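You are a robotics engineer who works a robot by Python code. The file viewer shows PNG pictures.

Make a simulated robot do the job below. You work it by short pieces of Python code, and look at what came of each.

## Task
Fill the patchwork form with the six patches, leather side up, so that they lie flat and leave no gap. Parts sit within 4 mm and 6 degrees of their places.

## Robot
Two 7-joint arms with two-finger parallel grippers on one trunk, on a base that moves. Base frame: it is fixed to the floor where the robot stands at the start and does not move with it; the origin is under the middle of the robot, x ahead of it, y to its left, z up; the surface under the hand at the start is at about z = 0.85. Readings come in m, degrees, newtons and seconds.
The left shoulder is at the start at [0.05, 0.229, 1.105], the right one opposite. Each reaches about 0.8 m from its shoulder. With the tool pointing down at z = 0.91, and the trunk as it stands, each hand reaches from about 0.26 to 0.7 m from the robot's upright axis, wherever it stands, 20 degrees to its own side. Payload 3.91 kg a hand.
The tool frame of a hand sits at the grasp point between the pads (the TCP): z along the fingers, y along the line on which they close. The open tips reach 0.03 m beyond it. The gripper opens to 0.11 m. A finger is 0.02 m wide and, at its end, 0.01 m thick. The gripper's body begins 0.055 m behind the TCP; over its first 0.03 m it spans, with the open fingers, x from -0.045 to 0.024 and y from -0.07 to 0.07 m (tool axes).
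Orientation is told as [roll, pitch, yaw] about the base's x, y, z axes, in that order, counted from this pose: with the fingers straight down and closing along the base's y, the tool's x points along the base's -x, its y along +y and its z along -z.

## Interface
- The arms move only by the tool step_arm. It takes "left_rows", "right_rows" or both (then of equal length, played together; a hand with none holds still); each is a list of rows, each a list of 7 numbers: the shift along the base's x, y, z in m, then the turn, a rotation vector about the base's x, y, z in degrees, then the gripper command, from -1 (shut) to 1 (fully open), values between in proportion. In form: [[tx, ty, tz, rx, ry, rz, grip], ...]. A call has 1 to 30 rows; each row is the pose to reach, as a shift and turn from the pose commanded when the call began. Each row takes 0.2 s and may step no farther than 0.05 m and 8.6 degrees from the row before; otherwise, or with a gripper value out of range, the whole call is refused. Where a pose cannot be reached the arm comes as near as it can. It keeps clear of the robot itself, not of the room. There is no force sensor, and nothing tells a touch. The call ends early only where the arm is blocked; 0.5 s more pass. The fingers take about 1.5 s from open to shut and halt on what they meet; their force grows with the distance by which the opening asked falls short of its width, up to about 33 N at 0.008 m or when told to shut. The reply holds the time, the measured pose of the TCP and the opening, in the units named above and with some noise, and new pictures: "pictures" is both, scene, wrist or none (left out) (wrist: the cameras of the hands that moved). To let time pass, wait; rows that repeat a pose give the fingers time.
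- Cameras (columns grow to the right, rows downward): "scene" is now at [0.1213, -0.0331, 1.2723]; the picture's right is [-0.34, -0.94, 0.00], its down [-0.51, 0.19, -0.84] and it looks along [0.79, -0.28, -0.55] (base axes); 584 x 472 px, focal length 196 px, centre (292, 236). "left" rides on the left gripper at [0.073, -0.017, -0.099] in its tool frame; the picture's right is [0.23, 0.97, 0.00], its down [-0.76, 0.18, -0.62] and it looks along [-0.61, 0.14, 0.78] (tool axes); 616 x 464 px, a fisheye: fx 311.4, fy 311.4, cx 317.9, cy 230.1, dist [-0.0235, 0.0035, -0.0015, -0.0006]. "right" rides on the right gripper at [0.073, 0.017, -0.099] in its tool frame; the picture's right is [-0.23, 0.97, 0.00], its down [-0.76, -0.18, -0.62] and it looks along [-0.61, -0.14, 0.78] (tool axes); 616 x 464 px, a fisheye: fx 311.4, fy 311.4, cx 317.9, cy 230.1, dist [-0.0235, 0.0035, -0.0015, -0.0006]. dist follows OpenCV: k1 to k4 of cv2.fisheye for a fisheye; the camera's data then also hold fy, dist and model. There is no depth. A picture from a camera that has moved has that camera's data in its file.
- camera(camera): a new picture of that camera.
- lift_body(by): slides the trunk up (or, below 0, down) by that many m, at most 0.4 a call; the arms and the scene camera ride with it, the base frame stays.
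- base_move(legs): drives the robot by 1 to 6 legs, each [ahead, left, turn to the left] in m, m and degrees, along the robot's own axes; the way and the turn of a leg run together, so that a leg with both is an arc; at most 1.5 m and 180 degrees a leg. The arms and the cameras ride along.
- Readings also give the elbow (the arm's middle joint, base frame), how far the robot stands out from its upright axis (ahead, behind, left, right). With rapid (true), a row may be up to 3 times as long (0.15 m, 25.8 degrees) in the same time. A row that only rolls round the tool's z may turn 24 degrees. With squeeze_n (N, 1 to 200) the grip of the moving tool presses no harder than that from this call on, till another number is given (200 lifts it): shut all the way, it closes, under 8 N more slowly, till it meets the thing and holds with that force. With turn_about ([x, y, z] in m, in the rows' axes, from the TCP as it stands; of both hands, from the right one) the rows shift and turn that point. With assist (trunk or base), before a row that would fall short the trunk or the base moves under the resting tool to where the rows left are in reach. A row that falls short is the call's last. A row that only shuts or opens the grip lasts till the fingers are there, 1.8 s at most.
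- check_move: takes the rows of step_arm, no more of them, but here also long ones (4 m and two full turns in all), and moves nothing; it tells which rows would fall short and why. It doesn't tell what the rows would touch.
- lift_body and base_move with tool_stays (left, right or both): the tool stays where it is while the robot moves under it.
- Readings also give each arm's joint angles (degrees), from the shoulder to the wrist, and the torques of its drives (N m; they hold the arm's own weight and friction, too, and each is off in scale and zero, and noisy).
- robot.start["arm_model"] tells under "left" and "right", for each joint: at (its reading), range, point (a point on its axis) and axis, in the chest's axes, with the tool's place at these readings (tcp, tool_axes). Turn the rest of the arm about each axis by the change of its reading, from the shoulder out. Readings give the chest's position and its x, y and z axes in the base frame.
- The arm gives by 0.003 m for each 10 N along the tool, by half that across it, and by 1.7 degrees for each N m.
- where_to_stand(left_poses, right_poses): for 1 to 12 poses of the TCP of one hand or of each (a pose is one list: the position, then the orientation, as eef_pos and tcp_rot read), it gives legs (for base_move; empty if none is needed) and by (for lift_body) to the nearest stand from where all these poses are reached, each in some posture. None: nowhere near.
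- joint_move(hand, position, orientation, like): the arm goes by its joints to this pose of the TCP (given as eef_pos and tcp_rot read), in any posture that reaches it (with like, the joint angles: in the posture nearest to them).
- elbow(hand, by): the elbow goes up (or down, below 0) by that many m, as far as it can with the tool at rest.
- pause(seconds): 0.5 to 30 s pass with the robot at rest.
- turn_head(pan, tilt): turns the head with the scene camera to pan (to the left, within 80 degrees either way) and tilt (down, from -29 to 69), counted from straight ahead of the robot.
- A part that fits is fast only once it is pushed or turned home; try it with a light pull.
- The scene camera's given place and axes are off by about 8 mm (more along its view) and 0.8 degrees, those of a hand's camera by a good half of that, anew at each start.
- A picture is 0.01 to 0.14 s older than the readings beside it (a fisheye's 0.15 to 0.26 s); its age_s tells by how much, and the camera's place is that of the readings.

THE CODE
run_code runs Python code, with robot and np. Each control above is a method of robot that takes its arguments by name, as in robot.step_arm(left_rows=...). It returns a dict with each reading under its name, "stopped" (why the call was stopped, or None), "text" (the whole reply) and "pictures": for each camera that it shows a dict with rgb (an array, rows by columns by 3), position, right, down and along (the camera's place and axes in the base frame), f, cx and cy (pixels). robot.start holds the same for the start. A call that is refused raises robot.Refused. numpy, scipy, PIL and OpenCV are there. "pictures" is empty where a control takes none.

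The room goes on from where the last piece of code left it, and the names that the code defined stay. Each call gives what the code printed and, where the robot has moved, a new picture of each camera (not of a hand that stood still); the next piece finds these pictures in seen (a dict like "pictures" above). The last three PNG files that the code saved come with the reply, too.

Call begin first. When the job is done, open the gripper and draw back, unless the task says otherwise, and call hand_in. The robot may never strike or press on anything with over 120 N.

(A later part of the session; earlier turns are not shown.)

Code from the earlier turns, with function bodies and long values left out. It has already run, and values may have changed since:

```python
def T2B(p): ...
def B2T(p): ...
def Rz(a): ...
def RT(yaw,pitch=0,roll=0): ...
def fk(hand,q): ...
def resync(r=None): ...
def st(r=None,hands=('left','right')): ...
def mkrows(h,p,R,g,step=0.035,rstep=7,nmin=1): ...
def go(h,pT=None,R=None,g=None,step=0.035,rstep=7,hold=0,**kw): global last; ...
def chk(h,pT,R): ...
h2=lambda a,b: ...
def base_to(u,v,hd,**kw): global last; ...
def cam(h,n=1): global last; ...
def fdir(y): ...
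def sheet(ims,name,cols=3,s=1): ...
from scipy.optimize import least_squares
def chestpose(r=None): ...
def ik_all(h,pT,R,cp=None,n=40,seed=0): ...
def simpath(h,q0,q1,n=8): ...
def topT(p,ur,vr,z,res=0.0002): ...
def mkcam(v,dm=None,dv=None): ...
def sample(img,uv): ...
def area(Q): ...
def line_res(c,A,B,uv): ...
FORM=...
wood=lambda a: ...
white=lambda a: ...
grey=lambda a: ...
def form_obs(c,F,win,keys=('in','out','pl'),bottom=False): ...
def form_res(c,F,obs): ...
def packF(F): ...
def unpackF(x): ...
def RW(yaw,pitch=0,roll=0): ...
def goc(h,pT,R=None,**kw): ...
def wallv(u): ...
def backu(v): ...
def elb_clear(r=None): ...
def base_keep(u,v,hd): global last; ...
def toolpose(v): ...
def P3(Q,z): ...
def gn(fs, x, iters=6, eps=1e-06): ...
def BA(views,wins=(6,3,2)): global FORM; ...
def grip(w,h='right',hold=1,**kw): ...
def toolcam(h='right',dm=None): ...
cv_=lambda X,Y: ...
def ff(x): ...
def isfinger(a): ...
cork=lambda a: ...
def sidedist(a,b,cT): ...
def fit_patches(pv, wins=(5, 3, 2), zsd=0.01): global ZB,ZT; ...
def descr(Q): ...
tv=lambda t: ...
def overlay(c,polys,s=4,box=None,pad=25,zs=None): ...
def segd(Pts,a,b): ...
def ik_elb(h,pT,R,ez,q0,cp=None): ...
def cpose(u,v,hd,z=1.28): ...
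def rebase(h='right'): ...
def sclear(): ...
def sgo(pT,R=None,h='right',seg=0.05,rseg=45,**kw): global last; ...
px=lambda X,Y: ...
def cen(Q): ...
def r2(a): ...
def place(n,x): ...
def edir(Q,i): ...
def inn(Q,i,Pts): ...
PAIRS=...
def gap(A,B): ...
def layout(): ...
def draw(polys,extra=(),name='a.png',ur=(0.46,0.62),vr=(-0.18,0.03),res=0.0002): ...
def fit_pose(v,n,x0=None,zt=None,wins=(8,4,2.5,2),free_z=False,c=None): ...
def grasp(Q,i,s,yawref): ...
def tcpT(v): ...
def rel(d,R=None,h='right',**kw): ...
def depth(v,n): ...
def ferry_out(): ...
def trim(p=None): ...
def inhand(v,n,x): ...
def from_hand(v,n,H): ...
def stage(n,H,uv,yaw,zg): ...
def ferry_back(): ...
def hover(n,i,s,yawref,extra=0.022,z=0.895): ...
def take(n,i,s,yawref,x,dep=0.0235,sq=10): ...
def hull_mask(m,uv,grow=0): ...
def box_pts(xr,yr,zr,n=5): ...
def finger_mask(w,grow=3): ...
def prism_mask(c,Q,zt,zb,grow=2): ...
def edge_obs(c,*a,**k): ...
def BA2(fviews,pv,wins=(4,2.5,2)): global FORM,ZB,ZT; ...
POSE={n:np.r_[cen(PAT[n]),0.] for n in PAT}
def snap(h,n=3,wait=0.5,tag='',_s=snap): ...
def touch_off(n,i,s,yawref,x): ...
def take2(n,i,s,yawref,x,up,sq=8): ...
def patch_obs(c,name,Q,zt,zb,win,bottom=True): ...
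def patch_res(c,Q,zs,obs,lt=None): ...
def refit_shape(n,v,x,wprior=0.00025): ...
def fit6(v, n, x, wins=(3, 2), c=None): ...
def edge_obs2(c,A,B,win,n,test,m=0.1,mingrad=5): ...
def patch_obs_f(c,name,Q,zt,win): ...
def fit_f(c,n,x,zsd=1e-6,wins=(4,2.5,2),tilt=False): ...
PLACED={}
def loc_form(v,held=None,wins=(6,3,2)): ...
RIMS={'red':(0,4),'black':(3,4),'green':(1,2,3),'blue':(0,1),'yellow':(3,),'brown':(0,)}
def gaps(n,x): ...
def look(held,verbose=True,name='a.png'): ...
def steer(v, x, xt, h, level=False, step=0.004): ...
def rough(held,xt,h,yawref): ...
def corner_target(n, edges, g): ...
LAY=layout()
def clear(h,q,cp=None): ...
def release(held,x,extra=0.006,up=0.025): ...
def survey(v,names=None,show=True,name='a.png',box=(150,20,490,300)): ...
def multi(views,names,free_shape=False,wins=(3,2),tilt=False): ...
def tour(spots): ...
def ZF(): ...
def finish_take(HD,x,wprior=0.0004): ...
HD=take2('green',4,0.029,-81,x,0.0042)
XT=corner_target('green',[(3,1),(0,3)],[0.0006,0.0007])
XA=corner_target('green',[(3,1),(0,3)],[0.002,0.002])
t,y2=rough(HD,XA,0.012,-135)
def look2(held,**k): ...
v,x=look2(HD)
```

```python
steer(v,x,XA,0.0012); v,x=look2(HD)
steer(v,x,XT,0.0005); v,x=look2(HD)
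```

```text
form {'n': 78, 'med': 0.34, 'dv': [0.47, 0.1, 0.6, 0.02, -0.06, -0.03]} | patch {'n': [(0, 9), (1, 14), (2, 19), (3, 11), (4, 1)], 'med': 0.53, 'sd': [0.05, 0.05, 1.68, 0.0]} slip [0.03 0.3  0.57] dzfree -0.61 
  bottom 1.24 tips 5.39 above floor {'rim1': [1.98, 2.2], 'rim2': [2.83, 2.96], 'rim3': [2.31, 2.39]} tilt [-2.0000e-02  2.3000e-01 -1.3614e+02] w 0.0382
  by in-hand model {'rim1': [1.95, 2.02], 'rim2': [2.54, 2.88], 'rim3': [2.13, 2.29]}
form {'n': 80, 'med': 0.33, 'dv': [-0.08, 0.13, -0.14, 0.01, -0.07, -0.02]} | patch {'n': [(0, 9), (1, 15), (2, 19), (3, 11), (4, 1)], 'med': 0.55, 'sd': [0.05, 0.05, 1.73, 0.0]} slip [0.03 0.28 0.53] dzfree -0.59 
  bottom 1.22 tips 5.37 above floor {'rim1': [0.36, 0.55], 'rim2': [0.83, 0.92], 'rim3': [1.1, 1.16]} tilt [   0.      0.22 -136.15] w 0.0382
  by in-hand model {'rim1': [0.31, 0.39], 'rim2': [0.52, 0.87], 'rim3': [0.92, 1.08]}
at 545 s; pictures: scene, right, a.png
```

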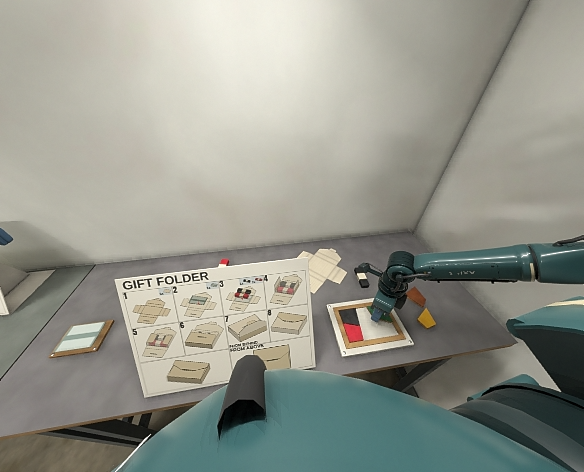

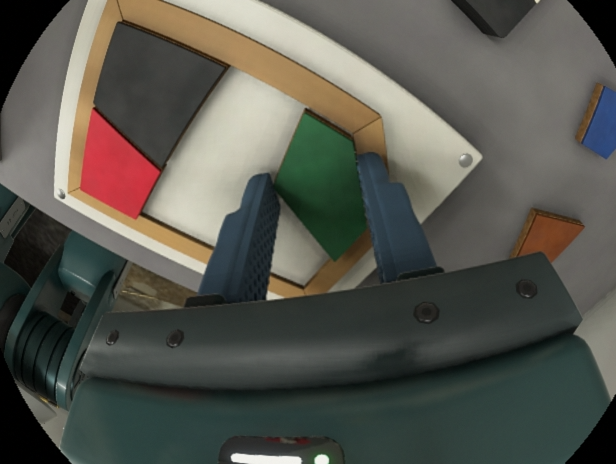

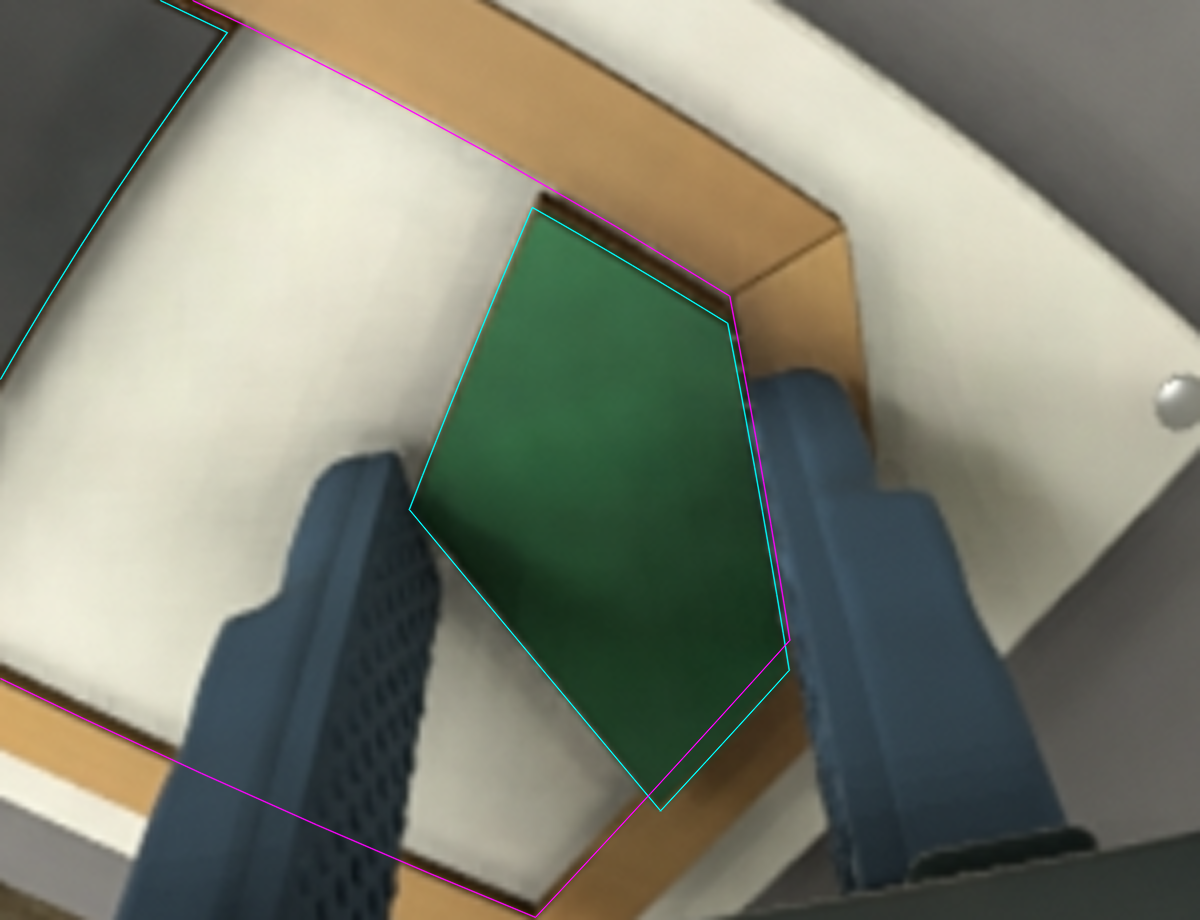

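```python
xt=x[:3].copy(); xt[0]+=0.0002
steer(v,x,xt,0.0); v,x=look2(HD)
v=release(HD,x)
```

```text
form {'n': 76, 'med': 0.35, 'dv': [-0.49, -0.19, -0.16, 0.0, -0.05, -0.03]} | patch {'n': [(0, 9), (1, 15), (2, 19), (3, 11), (4, 1)], 'med': 0.68, 'sd': [0.05, 0.05, 1.71, 0.0]} slip [-0.13  0.21  0.6 ] dzfree -0.25 
  bottom 0.48 tips 4.62 above floor {'rim1': [0.93, 1.41], 'rim2': [1.18, 1.76], 'rim3': [1.08, 1.39]} tilt [ 2.0000e-02  1.4000e-01 -1.3562e+02] w 0.0382
  by in-hand model {'rim1': [1.07, 1.25], 'rim2': [1.19, 1.27], 'rim3': [0.9, 0.95]}
form {'n': 79, 'med': 0.33, 'dv': [-0.41, -0.22, -0.16, 0.02, -0.06, -0.02]}
green moved [-0.35 -0.1   0.5 ] [(0, 9), (1, 15), (2, 20), (3, 11), (4, 18)] 0.72 dz 0.97 tilt [ 2.1 -1.4]
   green {'rim1': [0.67, 1.11], 'rim2': [1.16, 1.66], 'rim3': [1.29, 1.56]}
form {'n': 97, 'med': 0.26, 'dv': [0.64, -0.56, 0.68, 0.01, -0.04, 0.03]}
red moved [-0.03  0.51 -0.14] [(0, 15), (1, 3), (2, 20), (3, 16)] 0.34 dz -0.15 tilt [-1.9 -0.7]
black moved [-0.17  0.29  0.07] [(0, 20), (1, 20), (2, 20), (3, 16)] 1.4 dz -2.36 tilt [-0.2  0.6]
green moved [ 0.04  0.02 -0.08] [(0, 9), (1, 15), (2, 20), (3, 11), (4, 18)] 0.55 dz 0.87 tilt [ 1.8 -1.3]
   red {'rim0': [-0.4, 0.05], 'rim4': [-0.6, -0.02], 'black': 1.93}
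   black {'rim3': [0.4, 0.41], 'rim4': [-0.25, -0.24], 'red': 1.93}
   green {'rim1': [0.74, 1.13], 'rim2': [1.17, 1.6], 'rim3': [1.24, 1.47]}
at 551 s; pictures: scene, right, a.png
```

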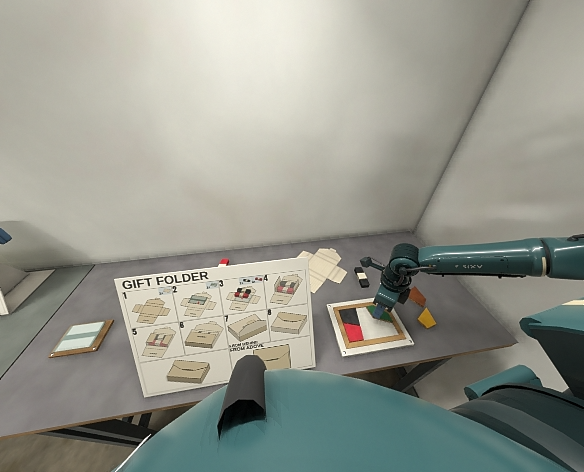

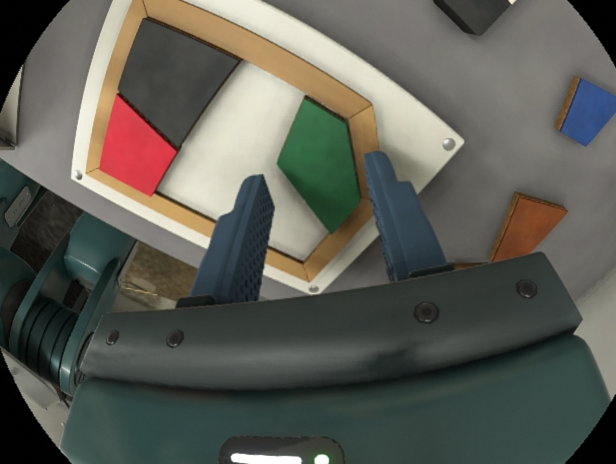

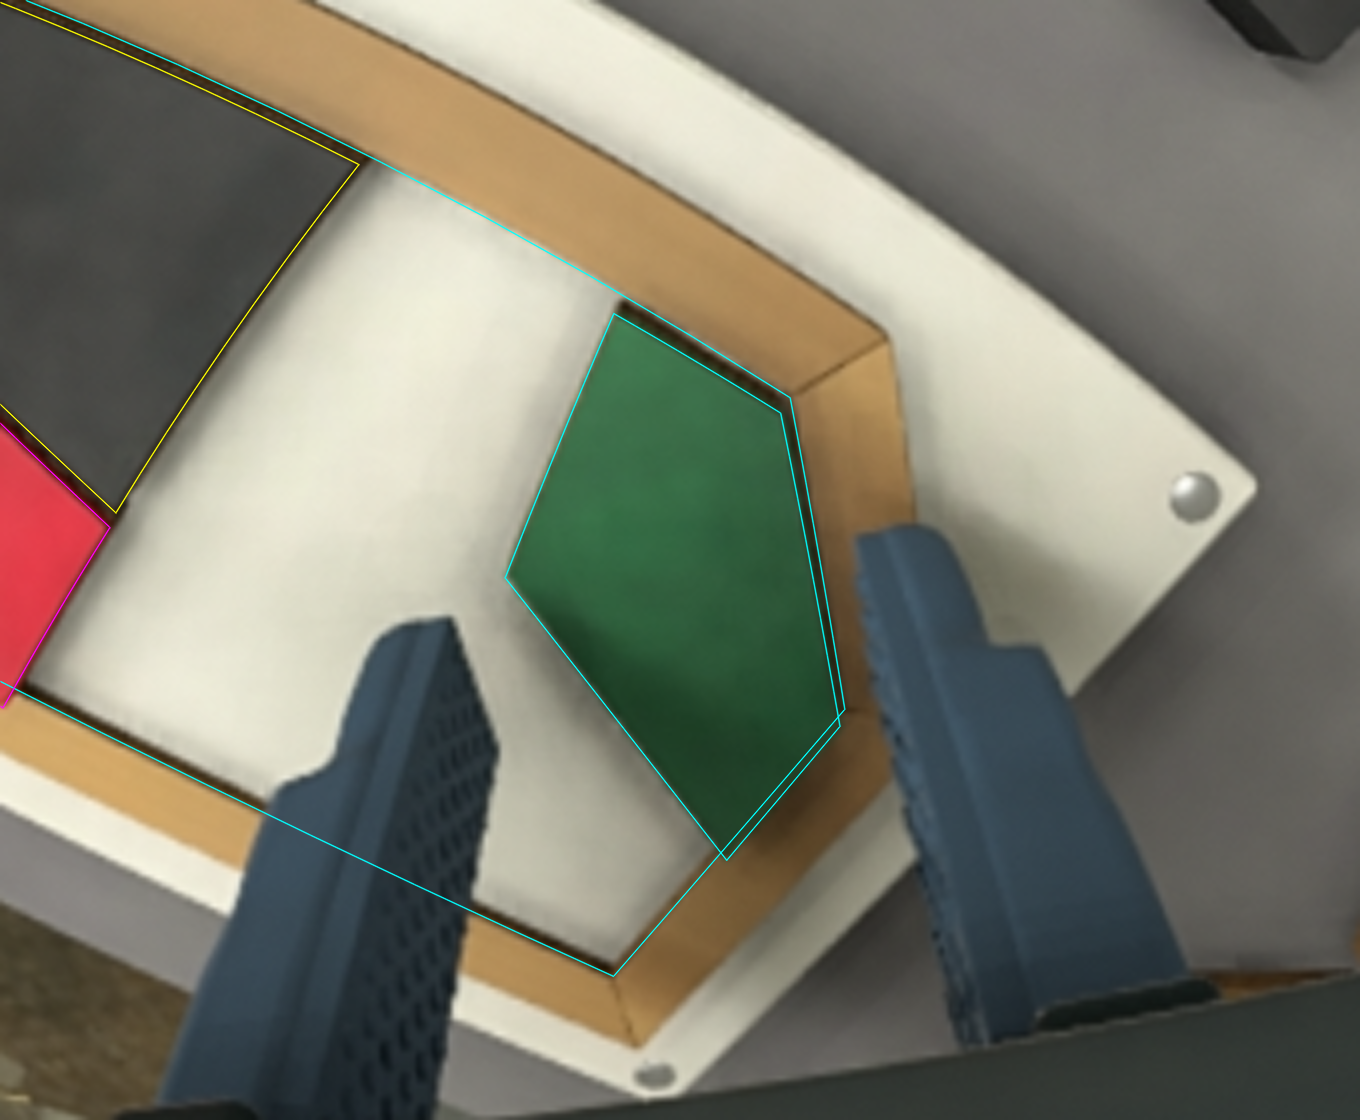

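```python
sgo([0.55,-0.10,0.94])
vs=tour([([0.54,-0.085,0.945],-175),([0.54,-0.08,0.945],-90),([0.535,-0.085,0.945],-5)])
o=multi(vs,['red','black','green'])
def fingers(c,yaw,w,open_=0.0):
    f=fdir(yaw); l=np.array([-f[1],f[0]]); out=[]
    for s in(1,-1):
        Q=np.array([c+f*a+l*s*b for a,b in((-.0102,w/2-.0004),(.0095,w/2-.0004),(.0095,w/2+.011+open_),(-.0102,w/2+.011+open_))]); out.append(Q if area(Q)>0 else Q[::-1])
    return out
def fgaps(n,x,i,s,yawref):
    c,yaw,w=grasp(place(n,x),i,s,yawref); return round(yaw,1),{m:[round(gap(F,place(m,y))*1000,2) for F in fingers(c,yaw,w,0.003)] for m,y in PLACED.items() if min(gap(F,place(m,y)) for F in fingers(c,yaw,w,0.003))<0.01}
XT=corner_target('blue',[(2,1),(1,0)],[0.0006,0.0007]); XA=corner_target('blue',[(2,1),(1,0)],[0.002,0.0012])
for X in(XT,XA):
    print(gaps('blue',X)); print(fgaps('blue',X,0,0.040,-170),fgaps('blue',X,2,0.020,-180))
```

```text
{'n': 119, 'med': 0.26, 'dv': [-1.28, -0.14, -0.77, 0.0, -0.06, -0.0]}
{'n': 108, 'med': 0.14, 'dv': [-0.91, -0.09, 0.59, -0.01, -0.02, 0.1]}
{'n': 122, 'med': 0.17, 'dv': [0.07, -0.25, 0.38, -0.02, -0.03, 0.04]}
red top above floor 8.17 tilt [-0. -0.] med 0.93
black top above floor 8.34 tilt [-0. -0.] med 0.79
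green top above floor 8.47 tilt [ 0. -0.] med 0.58
   red {'rim0': [-0.27, 0.07], 'rim4': [-0.33, 0.09], 'black': 1.99}
   black {'rim3': [0.31, 0.35], 'rim4': [-0.16, -0.14], 'red': 1.99}
   green {'rim1': [0.85, 1.08], 'rim2': [1.22, 1.38], 'rim3': [1.16, 1.26]}
{'rim0': [0.69, 0.71], 'rim1': [0.59, 0.61], 'green': 0.51}
(np.float64(-171.6), {'green': [np.float64(-0.48), np.float64(24.87)]}) (np.float64(-180.8), {'green': [np.float64(3.66), np.float64(24.54)]})
{'rim0': [1.19, 1.21], 'rim1': [1.99, 2.01], 'green': 0.66}
(np.float64(-171.6), {'green': [np.float64(-1.75), np.float64(25.01)]}) (np.float64(-180.8), {'green': [np.float64(3.16), np.float64(24.68)]})
at 564 s; pictures: scene, right
```

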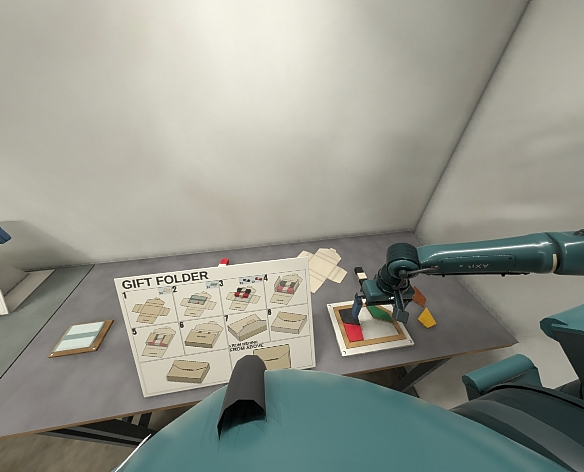

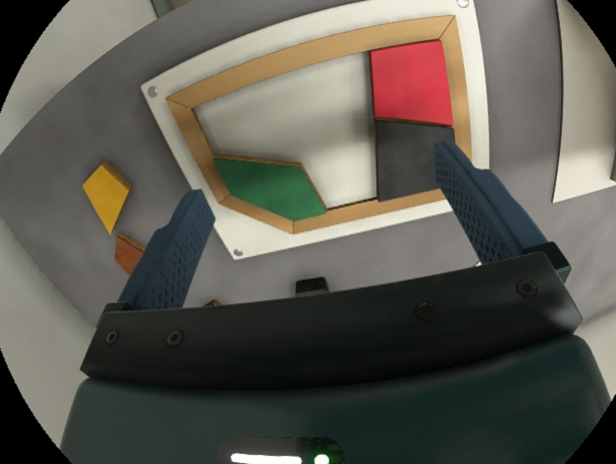

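```python
def grasp(Q,i,s,yawref):
    e=Q[(i+1)%len(Q)]-Q[i]; e/=np.linalg.norm(e); nn=np.array([-e[1],e[0]])
    D=np.concatenate([Q[j]+(Q[(j+1)%len(Q)]-Q[j])*np.linspace(0,1,200)[:,None] for j in range(len(Q))])-Q[i]
    w=(D@nn)[abs(D@e-s)<=0.0098].max()
    yaw=np.degrees(np.arctan2(e[1],e[0])); yaw=yawref+((yaw-yawref+90)%180-90)
    return Q[i]+e*s+nn*w/2,yaw,w
c,yaw,w=grasp(place('blue',POSE['blue']),2,0.019,-250); print(c,yaw,w)
sgo([0.62,-0.17,0.95],RT(-120)); sgo([0.68,-0.24,0.95],RT(-240))
p,x=hover('blue',2,0.019,-250)
```

```text
[ 0.69647016 -0.24635354] -249.13756899712916 0.04589701073148329
[ 0.69647016 -0.24635354] -249.13756899712916 0.04589701073148329
[-2.70700040e-04  7.96698927e-05  3.86300077e-04  2.81246593e-09] {'n': [(0, 20), (1, 16), (2, 13), (3, 20)], 'med': 0.14, 'sd': [0.04, 0.05, 1.99, 0.0]}
[ 7.00648056e-01 -2.50165645e-01  3.77695395e-04  8.59582140e-01] {'n': [(0, 20), (1, 16), (2, 13), (3, 20)], 'med': 0.16, 'sd': [0.04, 0.11, 1.75, 0.16]} [ 0.69712713 -0.24703092  0.89562366]
right T [ 0.6969 -0.2465  0.8954] rpyT [-2.000e-01  1.000e-01  1.109e+02] w 0.0683 elbT [ 0.44  -0.275  1.24 ] q [76.9, 61.4, -110.0, 66.8, -83.0, 58.3, 79.8]
chestT [0.179 0.192 1.283] hdgT 6.0 t 578.6
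sign 0.2933861901157182
at 579 s; pictures: scene, right, a.png
```

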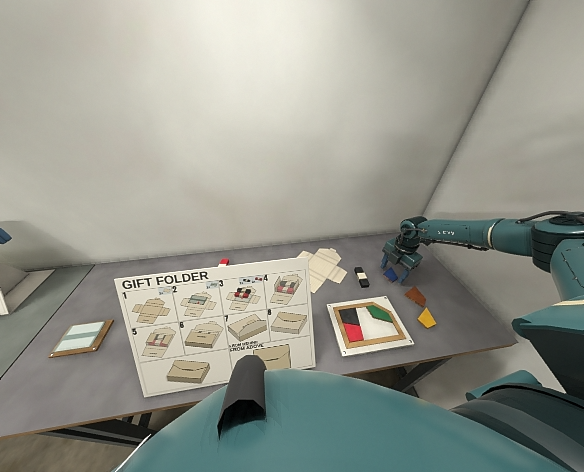

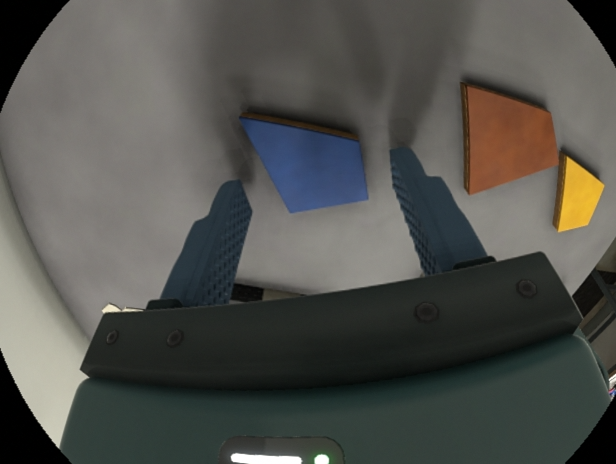

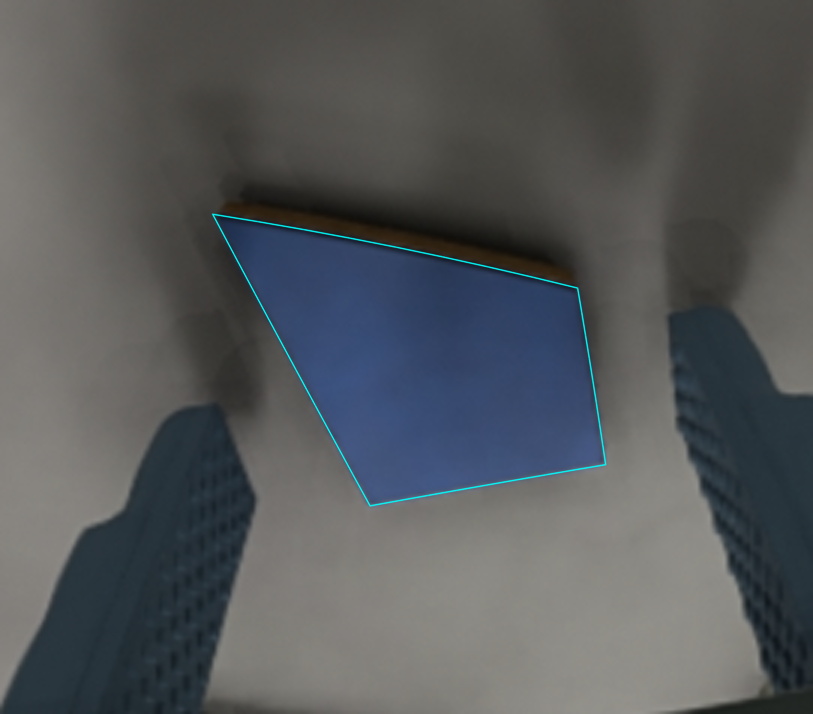

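```python
HD=take2('blue',2,0.019,-250,x,0.0041); finish_take(HD,x)
```

```text
cmd 0.8845 read 0.8843 depth 0.0245 [10.61, 2.97, 4.16, -0.32]
cmd 0.8832 read 0.8836 depth 0.0236 [10.58, 2.73, 4.17, -0.34]
cmd 0.8819 read 0.8814 depth 0.0222 [10.58, 2.86, 4.1, -0.34]
cmd 0.8806 read 0.8803 depth 0.0211 [10.13, 2.07, 3.97, 0.12]
cmd 0.8793 read 0.8803 depth 0.0210 [9.62, 2.5, 3.71, 0.02]
up 3.82 off [-0.07  0.37] -0.06
up 3.88 off [-0.27 -0.46] -0.07
width 0.0456 expected 0.0459 up 0.0037966881192329494 {'n': [(0, 13), (1, 16), (3, 20)], 'med': 0.07, 'sd': [0.05, 0.17, 2.09, 0.23]} moved [0.19 0.04 0.16 0.08]
after lift 0.0456 [-0.05 -0.12 -1.3   0.08] {'n': [(0, 13), (1, 16), (3, 20)], 'med': 0.1, 'sd': [0.05, 0.17, 2.1, 0.23]}
blue old ('L', array([57.7, 41.3, 32.8, 56. ]), 'ang@v', array([ 55.3,  99.2,  90. , 115.5]), 'area', 2004)
blue new ('L', array([58. , 41.3, 33.2, 56. ]), 'ang@v', array([ 55.5,  99.1,  90.2, 115.3]), 'area', 2024)
DT 0.021466850186368402
pre up 3.89 0.26 [(0, 20), (1, 16), (2, 13), (3, 20)] tilt [-0.48  0.22] [0.4  0.28] 0.5 tooltilt [  0.19  -0.16 110.87]
p up 4.18 0.13 [(0, 13), (1, 16), (3, 20)] tilt [-0.55 -1.13] [2.6  1.78] 0.21 tooltilt [  0.19  -0.16 110.87]
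p2 up 4.1 0.1 [(0, 13), (1, 16), (3, 20)] tilt [-0.75  0.65] [1.89 1.47] 0.23 tooltilt [  0.17  -0.14 110.84]
[[ 38.2 -27.5  25.4]
 [-19.1 -18.4  25.6]
 [-19.1  22.9  25.7]
 [ 14.1  23.1  25.6]]
at 595 s; pictures: scene, right, a.png
```

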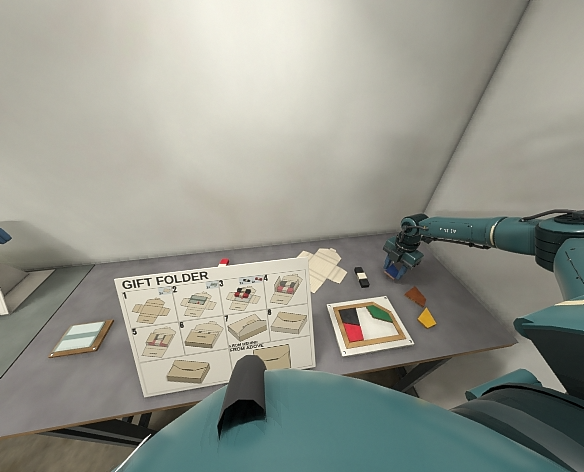

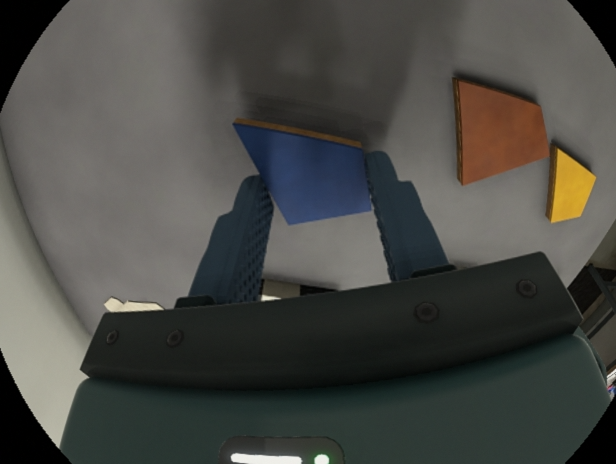

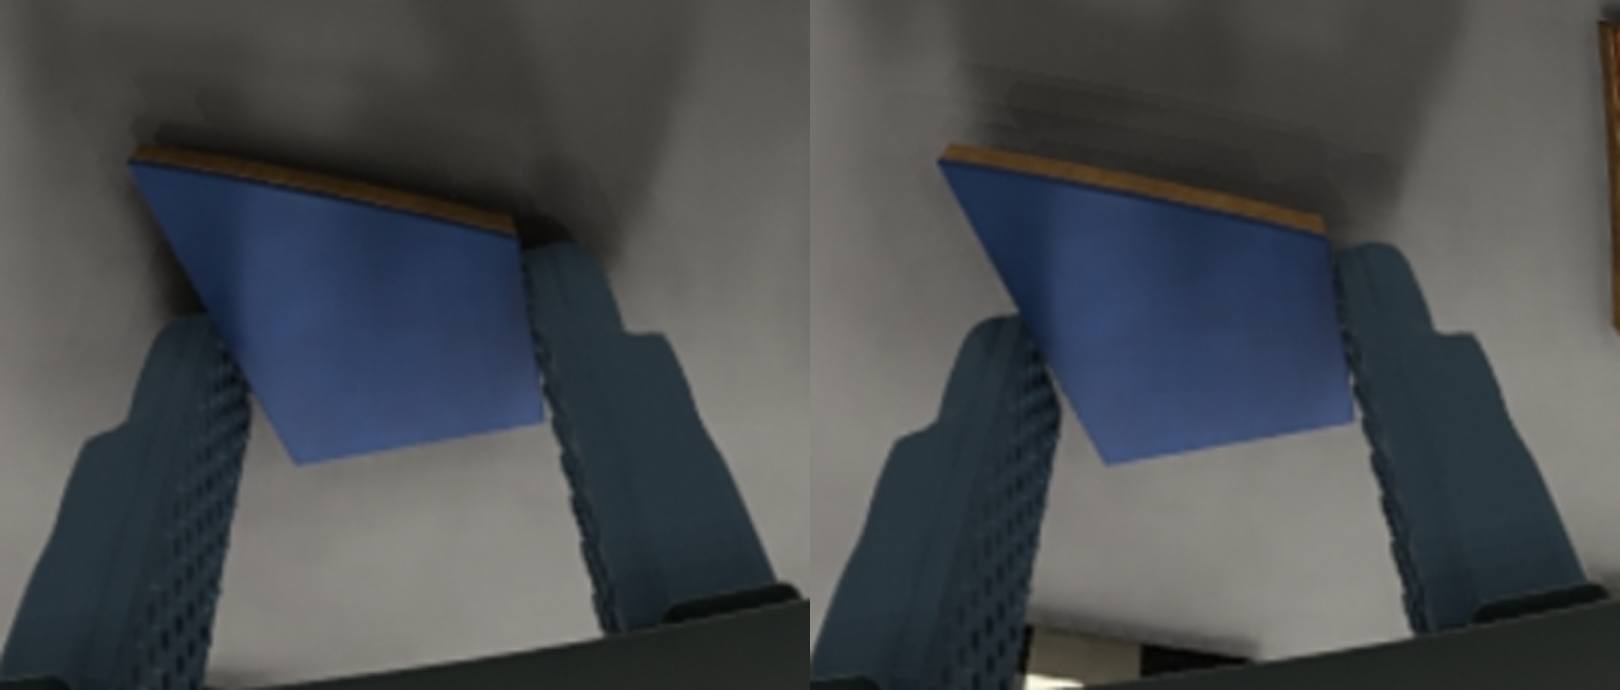

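```python
XT=corner_target('blue',[(2,1),(1,0)],[0.0005,0.0005]); XA=corner_target('blue',[(2,1),(1,0)],[0.005,0.0015]); print(gaps('blue',XT),gaps('blue',XA),fgaps('blue',XA,2,0.019,-180))
sgo([0.69,-0.24,0.945]); sgo([0.60,-0.17,0.945],RT(-200))
t,y2=rough(HD,XA,0.013,-180); sgo([*t[:2],0.94],RT(y2)); sgo(t); st(hands=['right'])
v,x=look2(HD); steer(v,x,XA,0.0095,level=True); v,x=look2(HD)
```

```text
{'rim0': [0.49, 0.51], 'rim1': [0.48, 0.52], 'green': 0.46} {'rim0': [1.49, 1.51], 'rim1': [4.98, 5.02], 'green': 1.48} (np.float64(-180.9), {'green': [np.float64(3.85), np.float64(24.61)]})
rough [ 0.51008839 -0.12345063  0.90946568] -180.65328392290223
right T [ 0.5088 -0.1234  0.9099] rpyT [1.000e-01 0.000e+00 1.797e+02] w 0.0456 elbT [ 0.352 -0.322  1.258] q [74.2, 80.2, -112.9, 122.4, -115.4, 60.1, 56.0]
chestT [0.179 0.192 1.283] hdgT 6.0 t 602.3
form {'n': 103, 'med': 0.25, 'dv': [-0.51, -0.19, -0.26, 0.03, 0.03, 0.01]} | patch {'n': [(0, 12), (1, 11), (3, 20)], 'med': 1.2, 'sd': [0.06, 0.05, 2.3, 0.0]} slip [-0.49 -0.11  0.35] dzfree -1.58 
  bottom 13.69 tips 18.10 above floor {'rim0': [-0.07, 0.4], 'rim1': [4.85, 5.17], 'green': 2.68} tilt [-2.0000e-02  5.0000e-02  1.7961e+02] w 0.0456
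  by in-hand model {'rim0': [0.52, 0.73], 'rim1': [5.11, 5.23], 'green': 2.41}
form {'n': 107, 'med': 0.26, 'dv': [-0.28, 0.31, -0.0, 0.04, 0.02, -0.03]} | patch {'n': [(0, 14), (1, 16), (3, 20)], 'med': 0.76, 'sd': [0.05, 0.05, 2.16, 0.0]} slip [ 0.04 -0.04  0.33] dzfree -2.42 
  bottom 10.10 tips 14.51 above floor {'rim0': [1.63, 2.13], 'rim1': [5.03, 5.38], 'green': 1.21} tilt [3.0000e-02 7.0000e-02 1.7967e+02] w 0.0456
  by in-hand model {'rim0': [1.68, 1.94], 'rim1': [5.21, 5.36], 'green': 1.37}
at 605 s; pictures: scene, right, a.png
```

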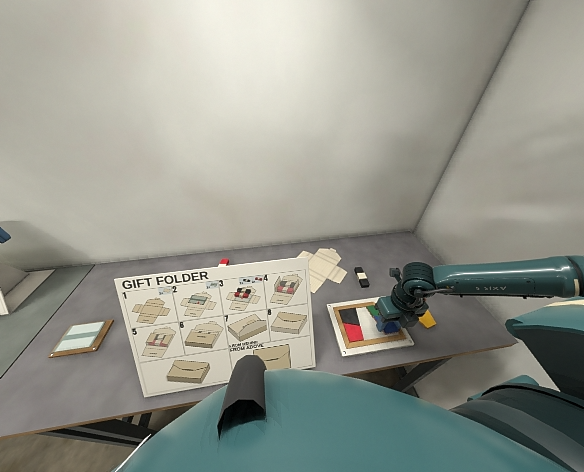

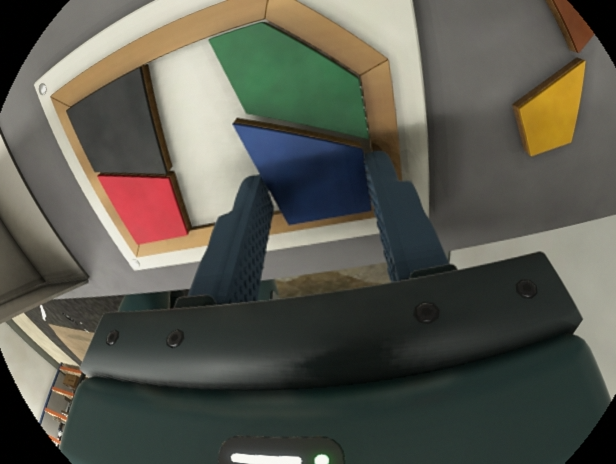

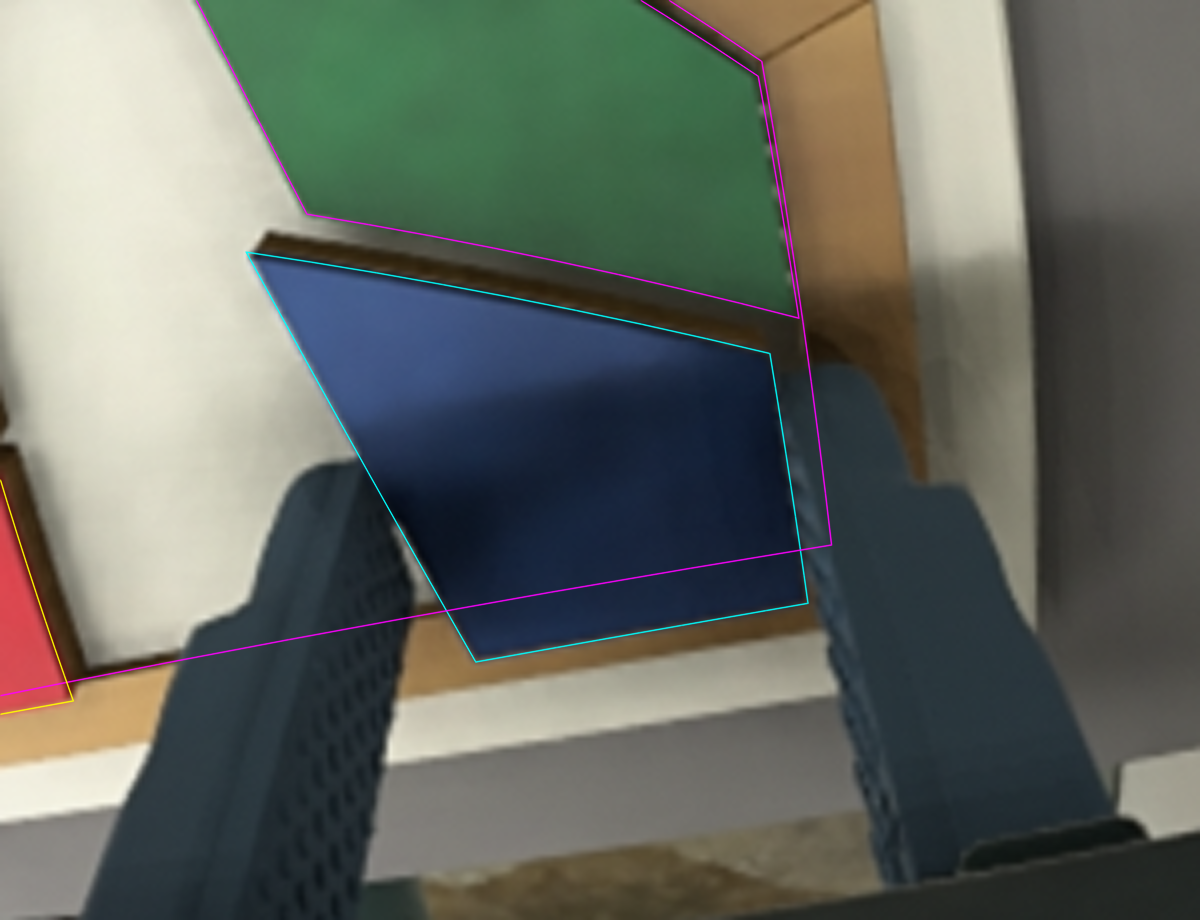

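```python
steer(v,x,XA,0.0048); v,x=look2(HD)
steer(v,x,XA,0.0012); v,x=look2(HD)
XM=corner_target('blue',[(2,1),(1,0)],[0.002,0.0008]); steer(v,x,XM,0.001); v,x=look2(HD)
```

```text
form {'n': 107, 'med': 0.24, 'dv': [-0.65, 0.15, -0.12, 0.02, 0.01, 0.0]} | patch {'n': [(0, 14), (1, 16), (3, 20)], 'med': 0.83, 'sd': [0.05, 0.05, 2.18, 0.0]} slip [ 0.01 -0.04  0.34] dzfree -2.29 
  bottom 4.09 tips 8.49 above floor {'rim0': [1.51, 1.61], 'rim1': [4.03, 4.06], 'green': 1.1} tilt [-4.0000e-02 -1.0000e-02  1.7912e+02] w 0.0456
  by in-hand model {'rim0': [1.46, 1.6], 'rim1': [4.05, 4.21], 'green': 0.91}
form {'n': 107, 'med': 0.28, 'dv': [-0.8, 0.16, 0.6, 0.05, 0.01, 0.0]} | patch {'n': [(0, 14), (1, 16), (3, 20)], 'med': 0.72, 'sd': [0.05, 0.05, 2.18, 0.0]} slip [ 0.01 -0.04  0.31] dzfree -2.25 
  bottom 1.74 tips 6.15 above floor {'rim0': [1.91, 2.03], 'rim1': [5.81, 5.85], 'green': 1.5} tilt [-1.0000e-02 -0.0000e+00  1.7916e+02] w 0.0456
  by in-hand model {'rim0': [1.89, 1.99], 'rim1': [5.83, 5.97], 'green': 1.34}
form {'n': 110, 'med': 0.24, 'dv': [-0.52, 0.34, 0.17, 0.03, 0.01, 0.03]} | patch {'n': [(0, 14), (1, 16), (3, 20)], 'med': 0.83, 'sd': [0.05, 0.05, 2.18, 0.0]} slip [ 0.01 -0.02  0.29] dzfree -2.24 
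  bottom -0.11 tips 4.30 above floor {'rim0': [0.47, 0.53], 'rim1': [1.78, 1.78], 'green': 1.05} tilt [-3.0000e-02 -2.0000e-02  1.7911e+02] w 0.0455
  by in-hand model {'rim0': [0.4, 0.54], 'rim1': [1.76, 1.93], 'green': 0.88}
at 611 s; pictures: scene, right, a.png
```

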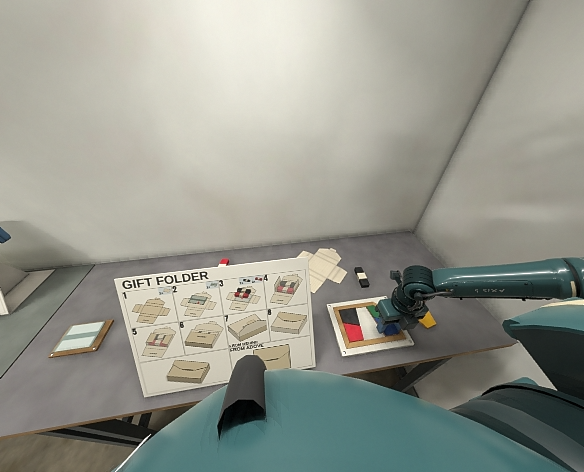

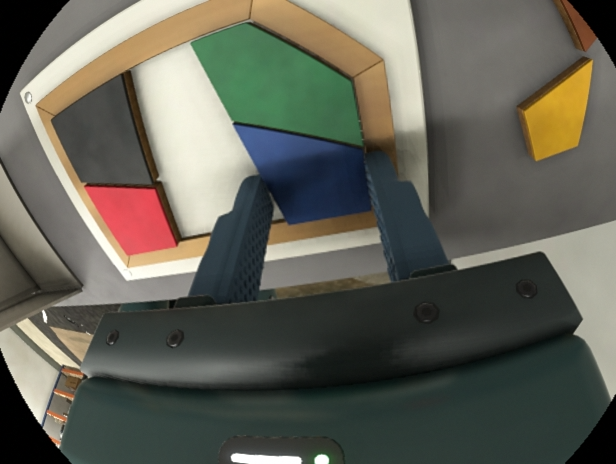

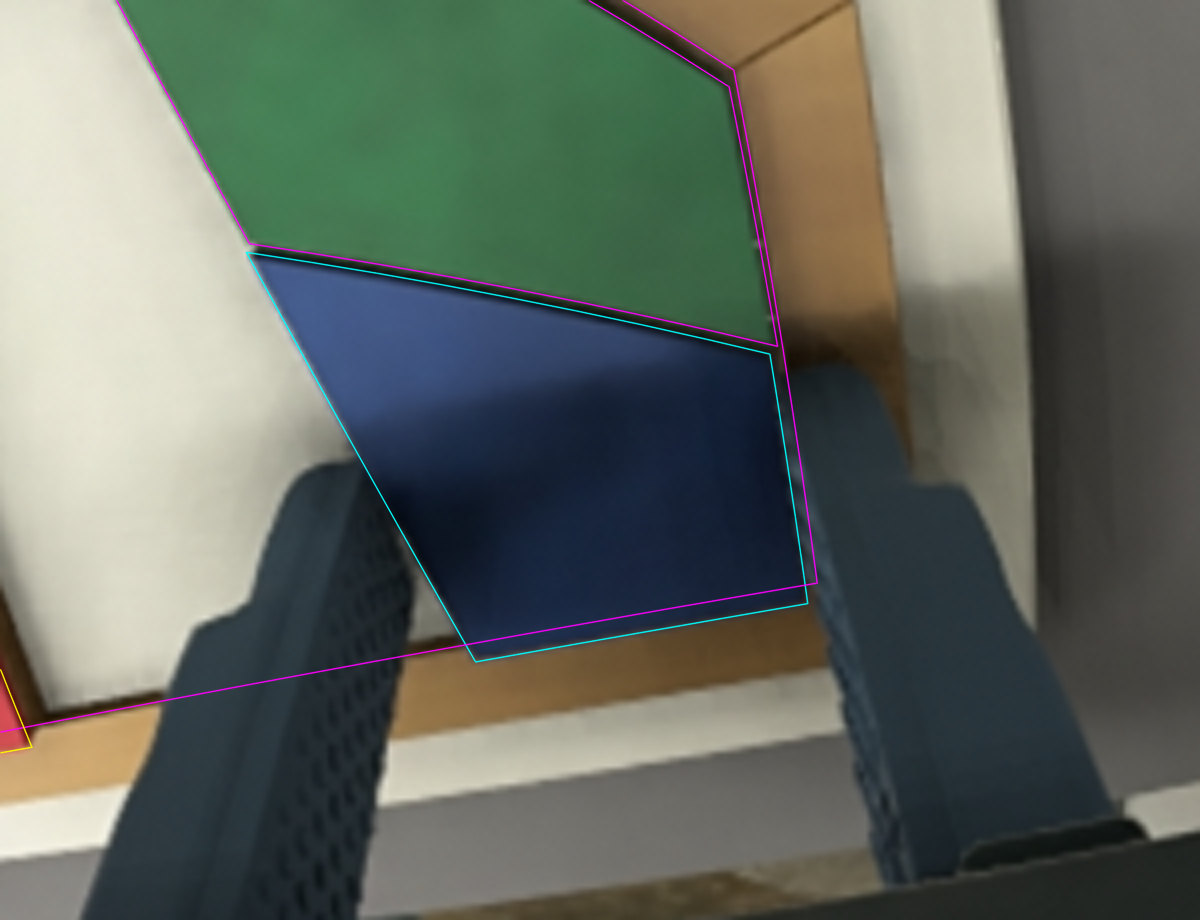

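```python
XT=corner_target('blue',[(2,1),(1,0)],[0.0004,0.0005]); steer(v,x,XT,0.0001); v,x=look2(HD)
```

```text
form {'n': 109, 'med': 0.25, 'dv': [-0.35, 0.58, -0.46, 0.0, 0.0, -0.06]} | patch {'n': [(0, 14), (1, 16), (3, 20)], 'med': 0.83, 'sd': [0.05, 0.05, 2.17, 0.0]} slip [ 0.   -0.04  0.3 ] dzfree -2.25 
  bottom -0.00 tips 4.41 above floor {'rim0': [0.17, 0.65], 'rim1': [0.53, 0.86], 'green': 0.62} tilt [-1.0000e-02 -3.0000e-02  1.7968e+02] w 0.0455
  by in-hand model {'rim0': [0.25, 0.52], 'rim1': [0.69, 0.85], 'green': 0.73}
at 612 s; pictures: scene, a.png
```

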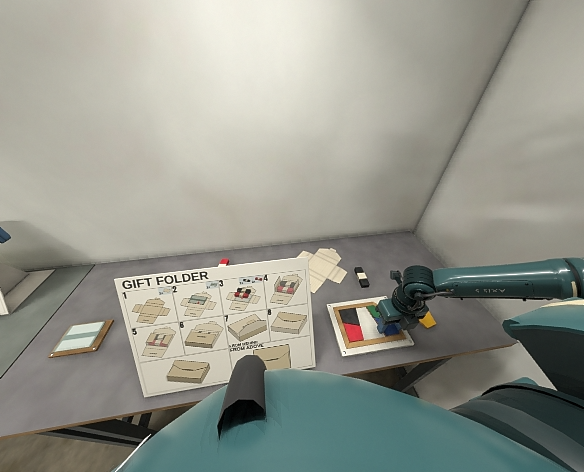

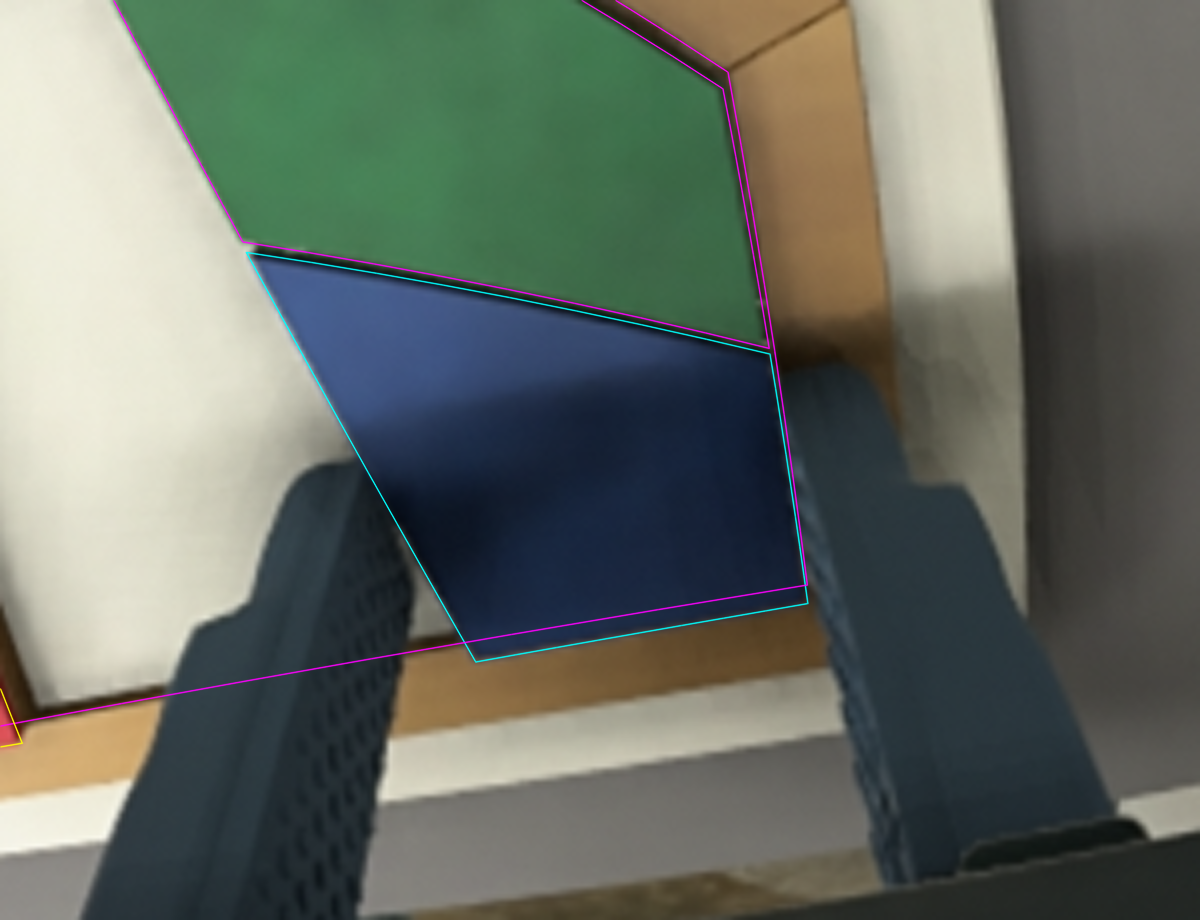

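```python
v=release(HD,x)
sgo([0.53,-0.10,0.94])
vs=tour([([0.54,-0.085,0.945],-175),([0.54,-0.08,0.945],-90),([0.535,-0.085,0.945],-5)])
o=multi(vs,['red','black','green','blue'])
def best_fit(names,rimgap=None):
    x0=np.concatenate([LAY[n] for n in names]); sc=np.tile([1e-3,1e-3,0.03],len(names))
    def cons(y):
        X=(x0+y*sc).reshape(-1,3); Q={m:place(m,z) for m,z in PLACED.items()}; Q.update({n:place(n,X[i]) for i,n in enumerate(names)}); c=[]
        for n in names: c+=list(inn(FORM['in'],RIMS[n][0],Q[n]))
        for a,i,b in PAIRS:
            if (a in names or b in names) and a in Q and b in Q: c.append(gap(Q[a],Q[b]))
        return np.array(c)*1000
    y=least_squares(lambda y:np.r_[np.exp(-np.clip(cons(y),-3,30)*1.5),y*0.001],np.zeros(len(x0))).x
    return {n:(x0+y*sc).reshape(-1,3)[i] for i,n in enumerate(names)}
BF=best_fit(['yellow','brown']); print({n:gaps(n,BF[n]) for n in BF},gap(place('yellow',BF['yellow']),place('brown',BF['brown'])))
draw({**{m:place(m,z) for m,z in PLACED.items()},**{m:place(m,z) for m,z in BF.items()}},name='b.png')
```

```text
form {'n': 108, 'med': 0.26, 'dv': [-0.33, 0.62, -0.46, 0.0, 0.0, -0.06]}
blue moved [0.14 0.03 0.04] [(0, 20), (1, 16), (2, 12), (3, 20)] 0.91 dz -0.83 tilt [1.7 0.7]
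   blue {'rim0': [0.39, 0.68], 'rim1': [0.7, 0.88], 'green': 0.6}
form {'n': 107, 'med': 0.19, 'dv': [0.2, 0.43, -0.17, 0.01, -0.01, -0.03]}
red moved [-0.05  0.48 -0.02] [(1, 4), (2, 20), (3, 16)] 0.18 dz -1.45 tilt [0.5 1.6]
black moved [0.19 0.59 0.08] [(0, 19), (1, 20), (2, 20), (3, 16)] 0.67 dz -0.32 tilt [-0.7 -0.6]
green moved [ 0.07  0.33 -0.13] [(0, 9), (1, 15), (2, 20), (3, 11), (4, 18)] 0.56 dz -0.74 tilt [-0.6  0.3]
blue moved [ 0.04 -0.15  0.29] [(0, 20), (1, 16), (2, 12), (3, 20)] 0.72 dz -0.03 tilt [3.3 1.3]
   red {'rim0': [-0.33, 0.02], 'rim4': [-0.82, -0.38], 'black': 2.14}
   black {'rim3': [0.12, 0.17], 'rim4': [-0.77, -0.73], 'red': 2.14}
   green {'rim1': [1.27, 1.43], 'rim2': [1.46, 1.51], 'rim3': [1.08, 1.12], 'blue': 0.24}
   blue {'rim0': [0.35, 0.85], 'rim1': [0.43, 0.78], 'green': 0.24}
{'n': 115, 'med': 0.22, 'dv': [0.33, -0.46, 0.49, 0.01, -0.09, 0.02]}
{'n': 104, 'med': 0.11, 'dv': [0.18, 0.17, -0.18, -0.01, -0.02, 0.09]}
{'n': 112, 'med': 0.2, 'dv': [0.41, -0.48, 0.28, -0.02, -0.01, 0.09]}
red top above floor 8.27 tilt [-0. -0.] med 0.92
black top above floor 8.31 tilt [-0. -0.] med 0.87
green top above floor 8.68 tilt [-0. -0.] med 0.76
blue top above floor 7.99 tilt [ 0. -0.] med 0.56
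   red {'rim0': [-0.27, 0.12], 'rim4': [-0.33, 0.17], 'black': 1.92}
   black {'rim3': [0.3, 0.32], 'rim4': [-0.14, -0.12], 'red': 1.92}
   green {'rim1': [0.96, 1.19], 'rim2': [1.25, 1.4], 'rim3': [1.1, 1.19], 'blue': 0.56}
   blue {'rim0': [0.13, 0.61], 'rim1': [0.26, 0.59], 'green': 0.56}
{'yellow': {'rim3': [0.97, 1.09], 'black': 1.87, 'green': 0.91, 'blue': 1.22}, 'brown': {'rim0': [0.88, 1.08], 'red': 1.6, 'black': 1.99, 'blue': 1.35}} 0.0007516879711750234
at 629 s; pictures: scene, right, a.png, b.png
```

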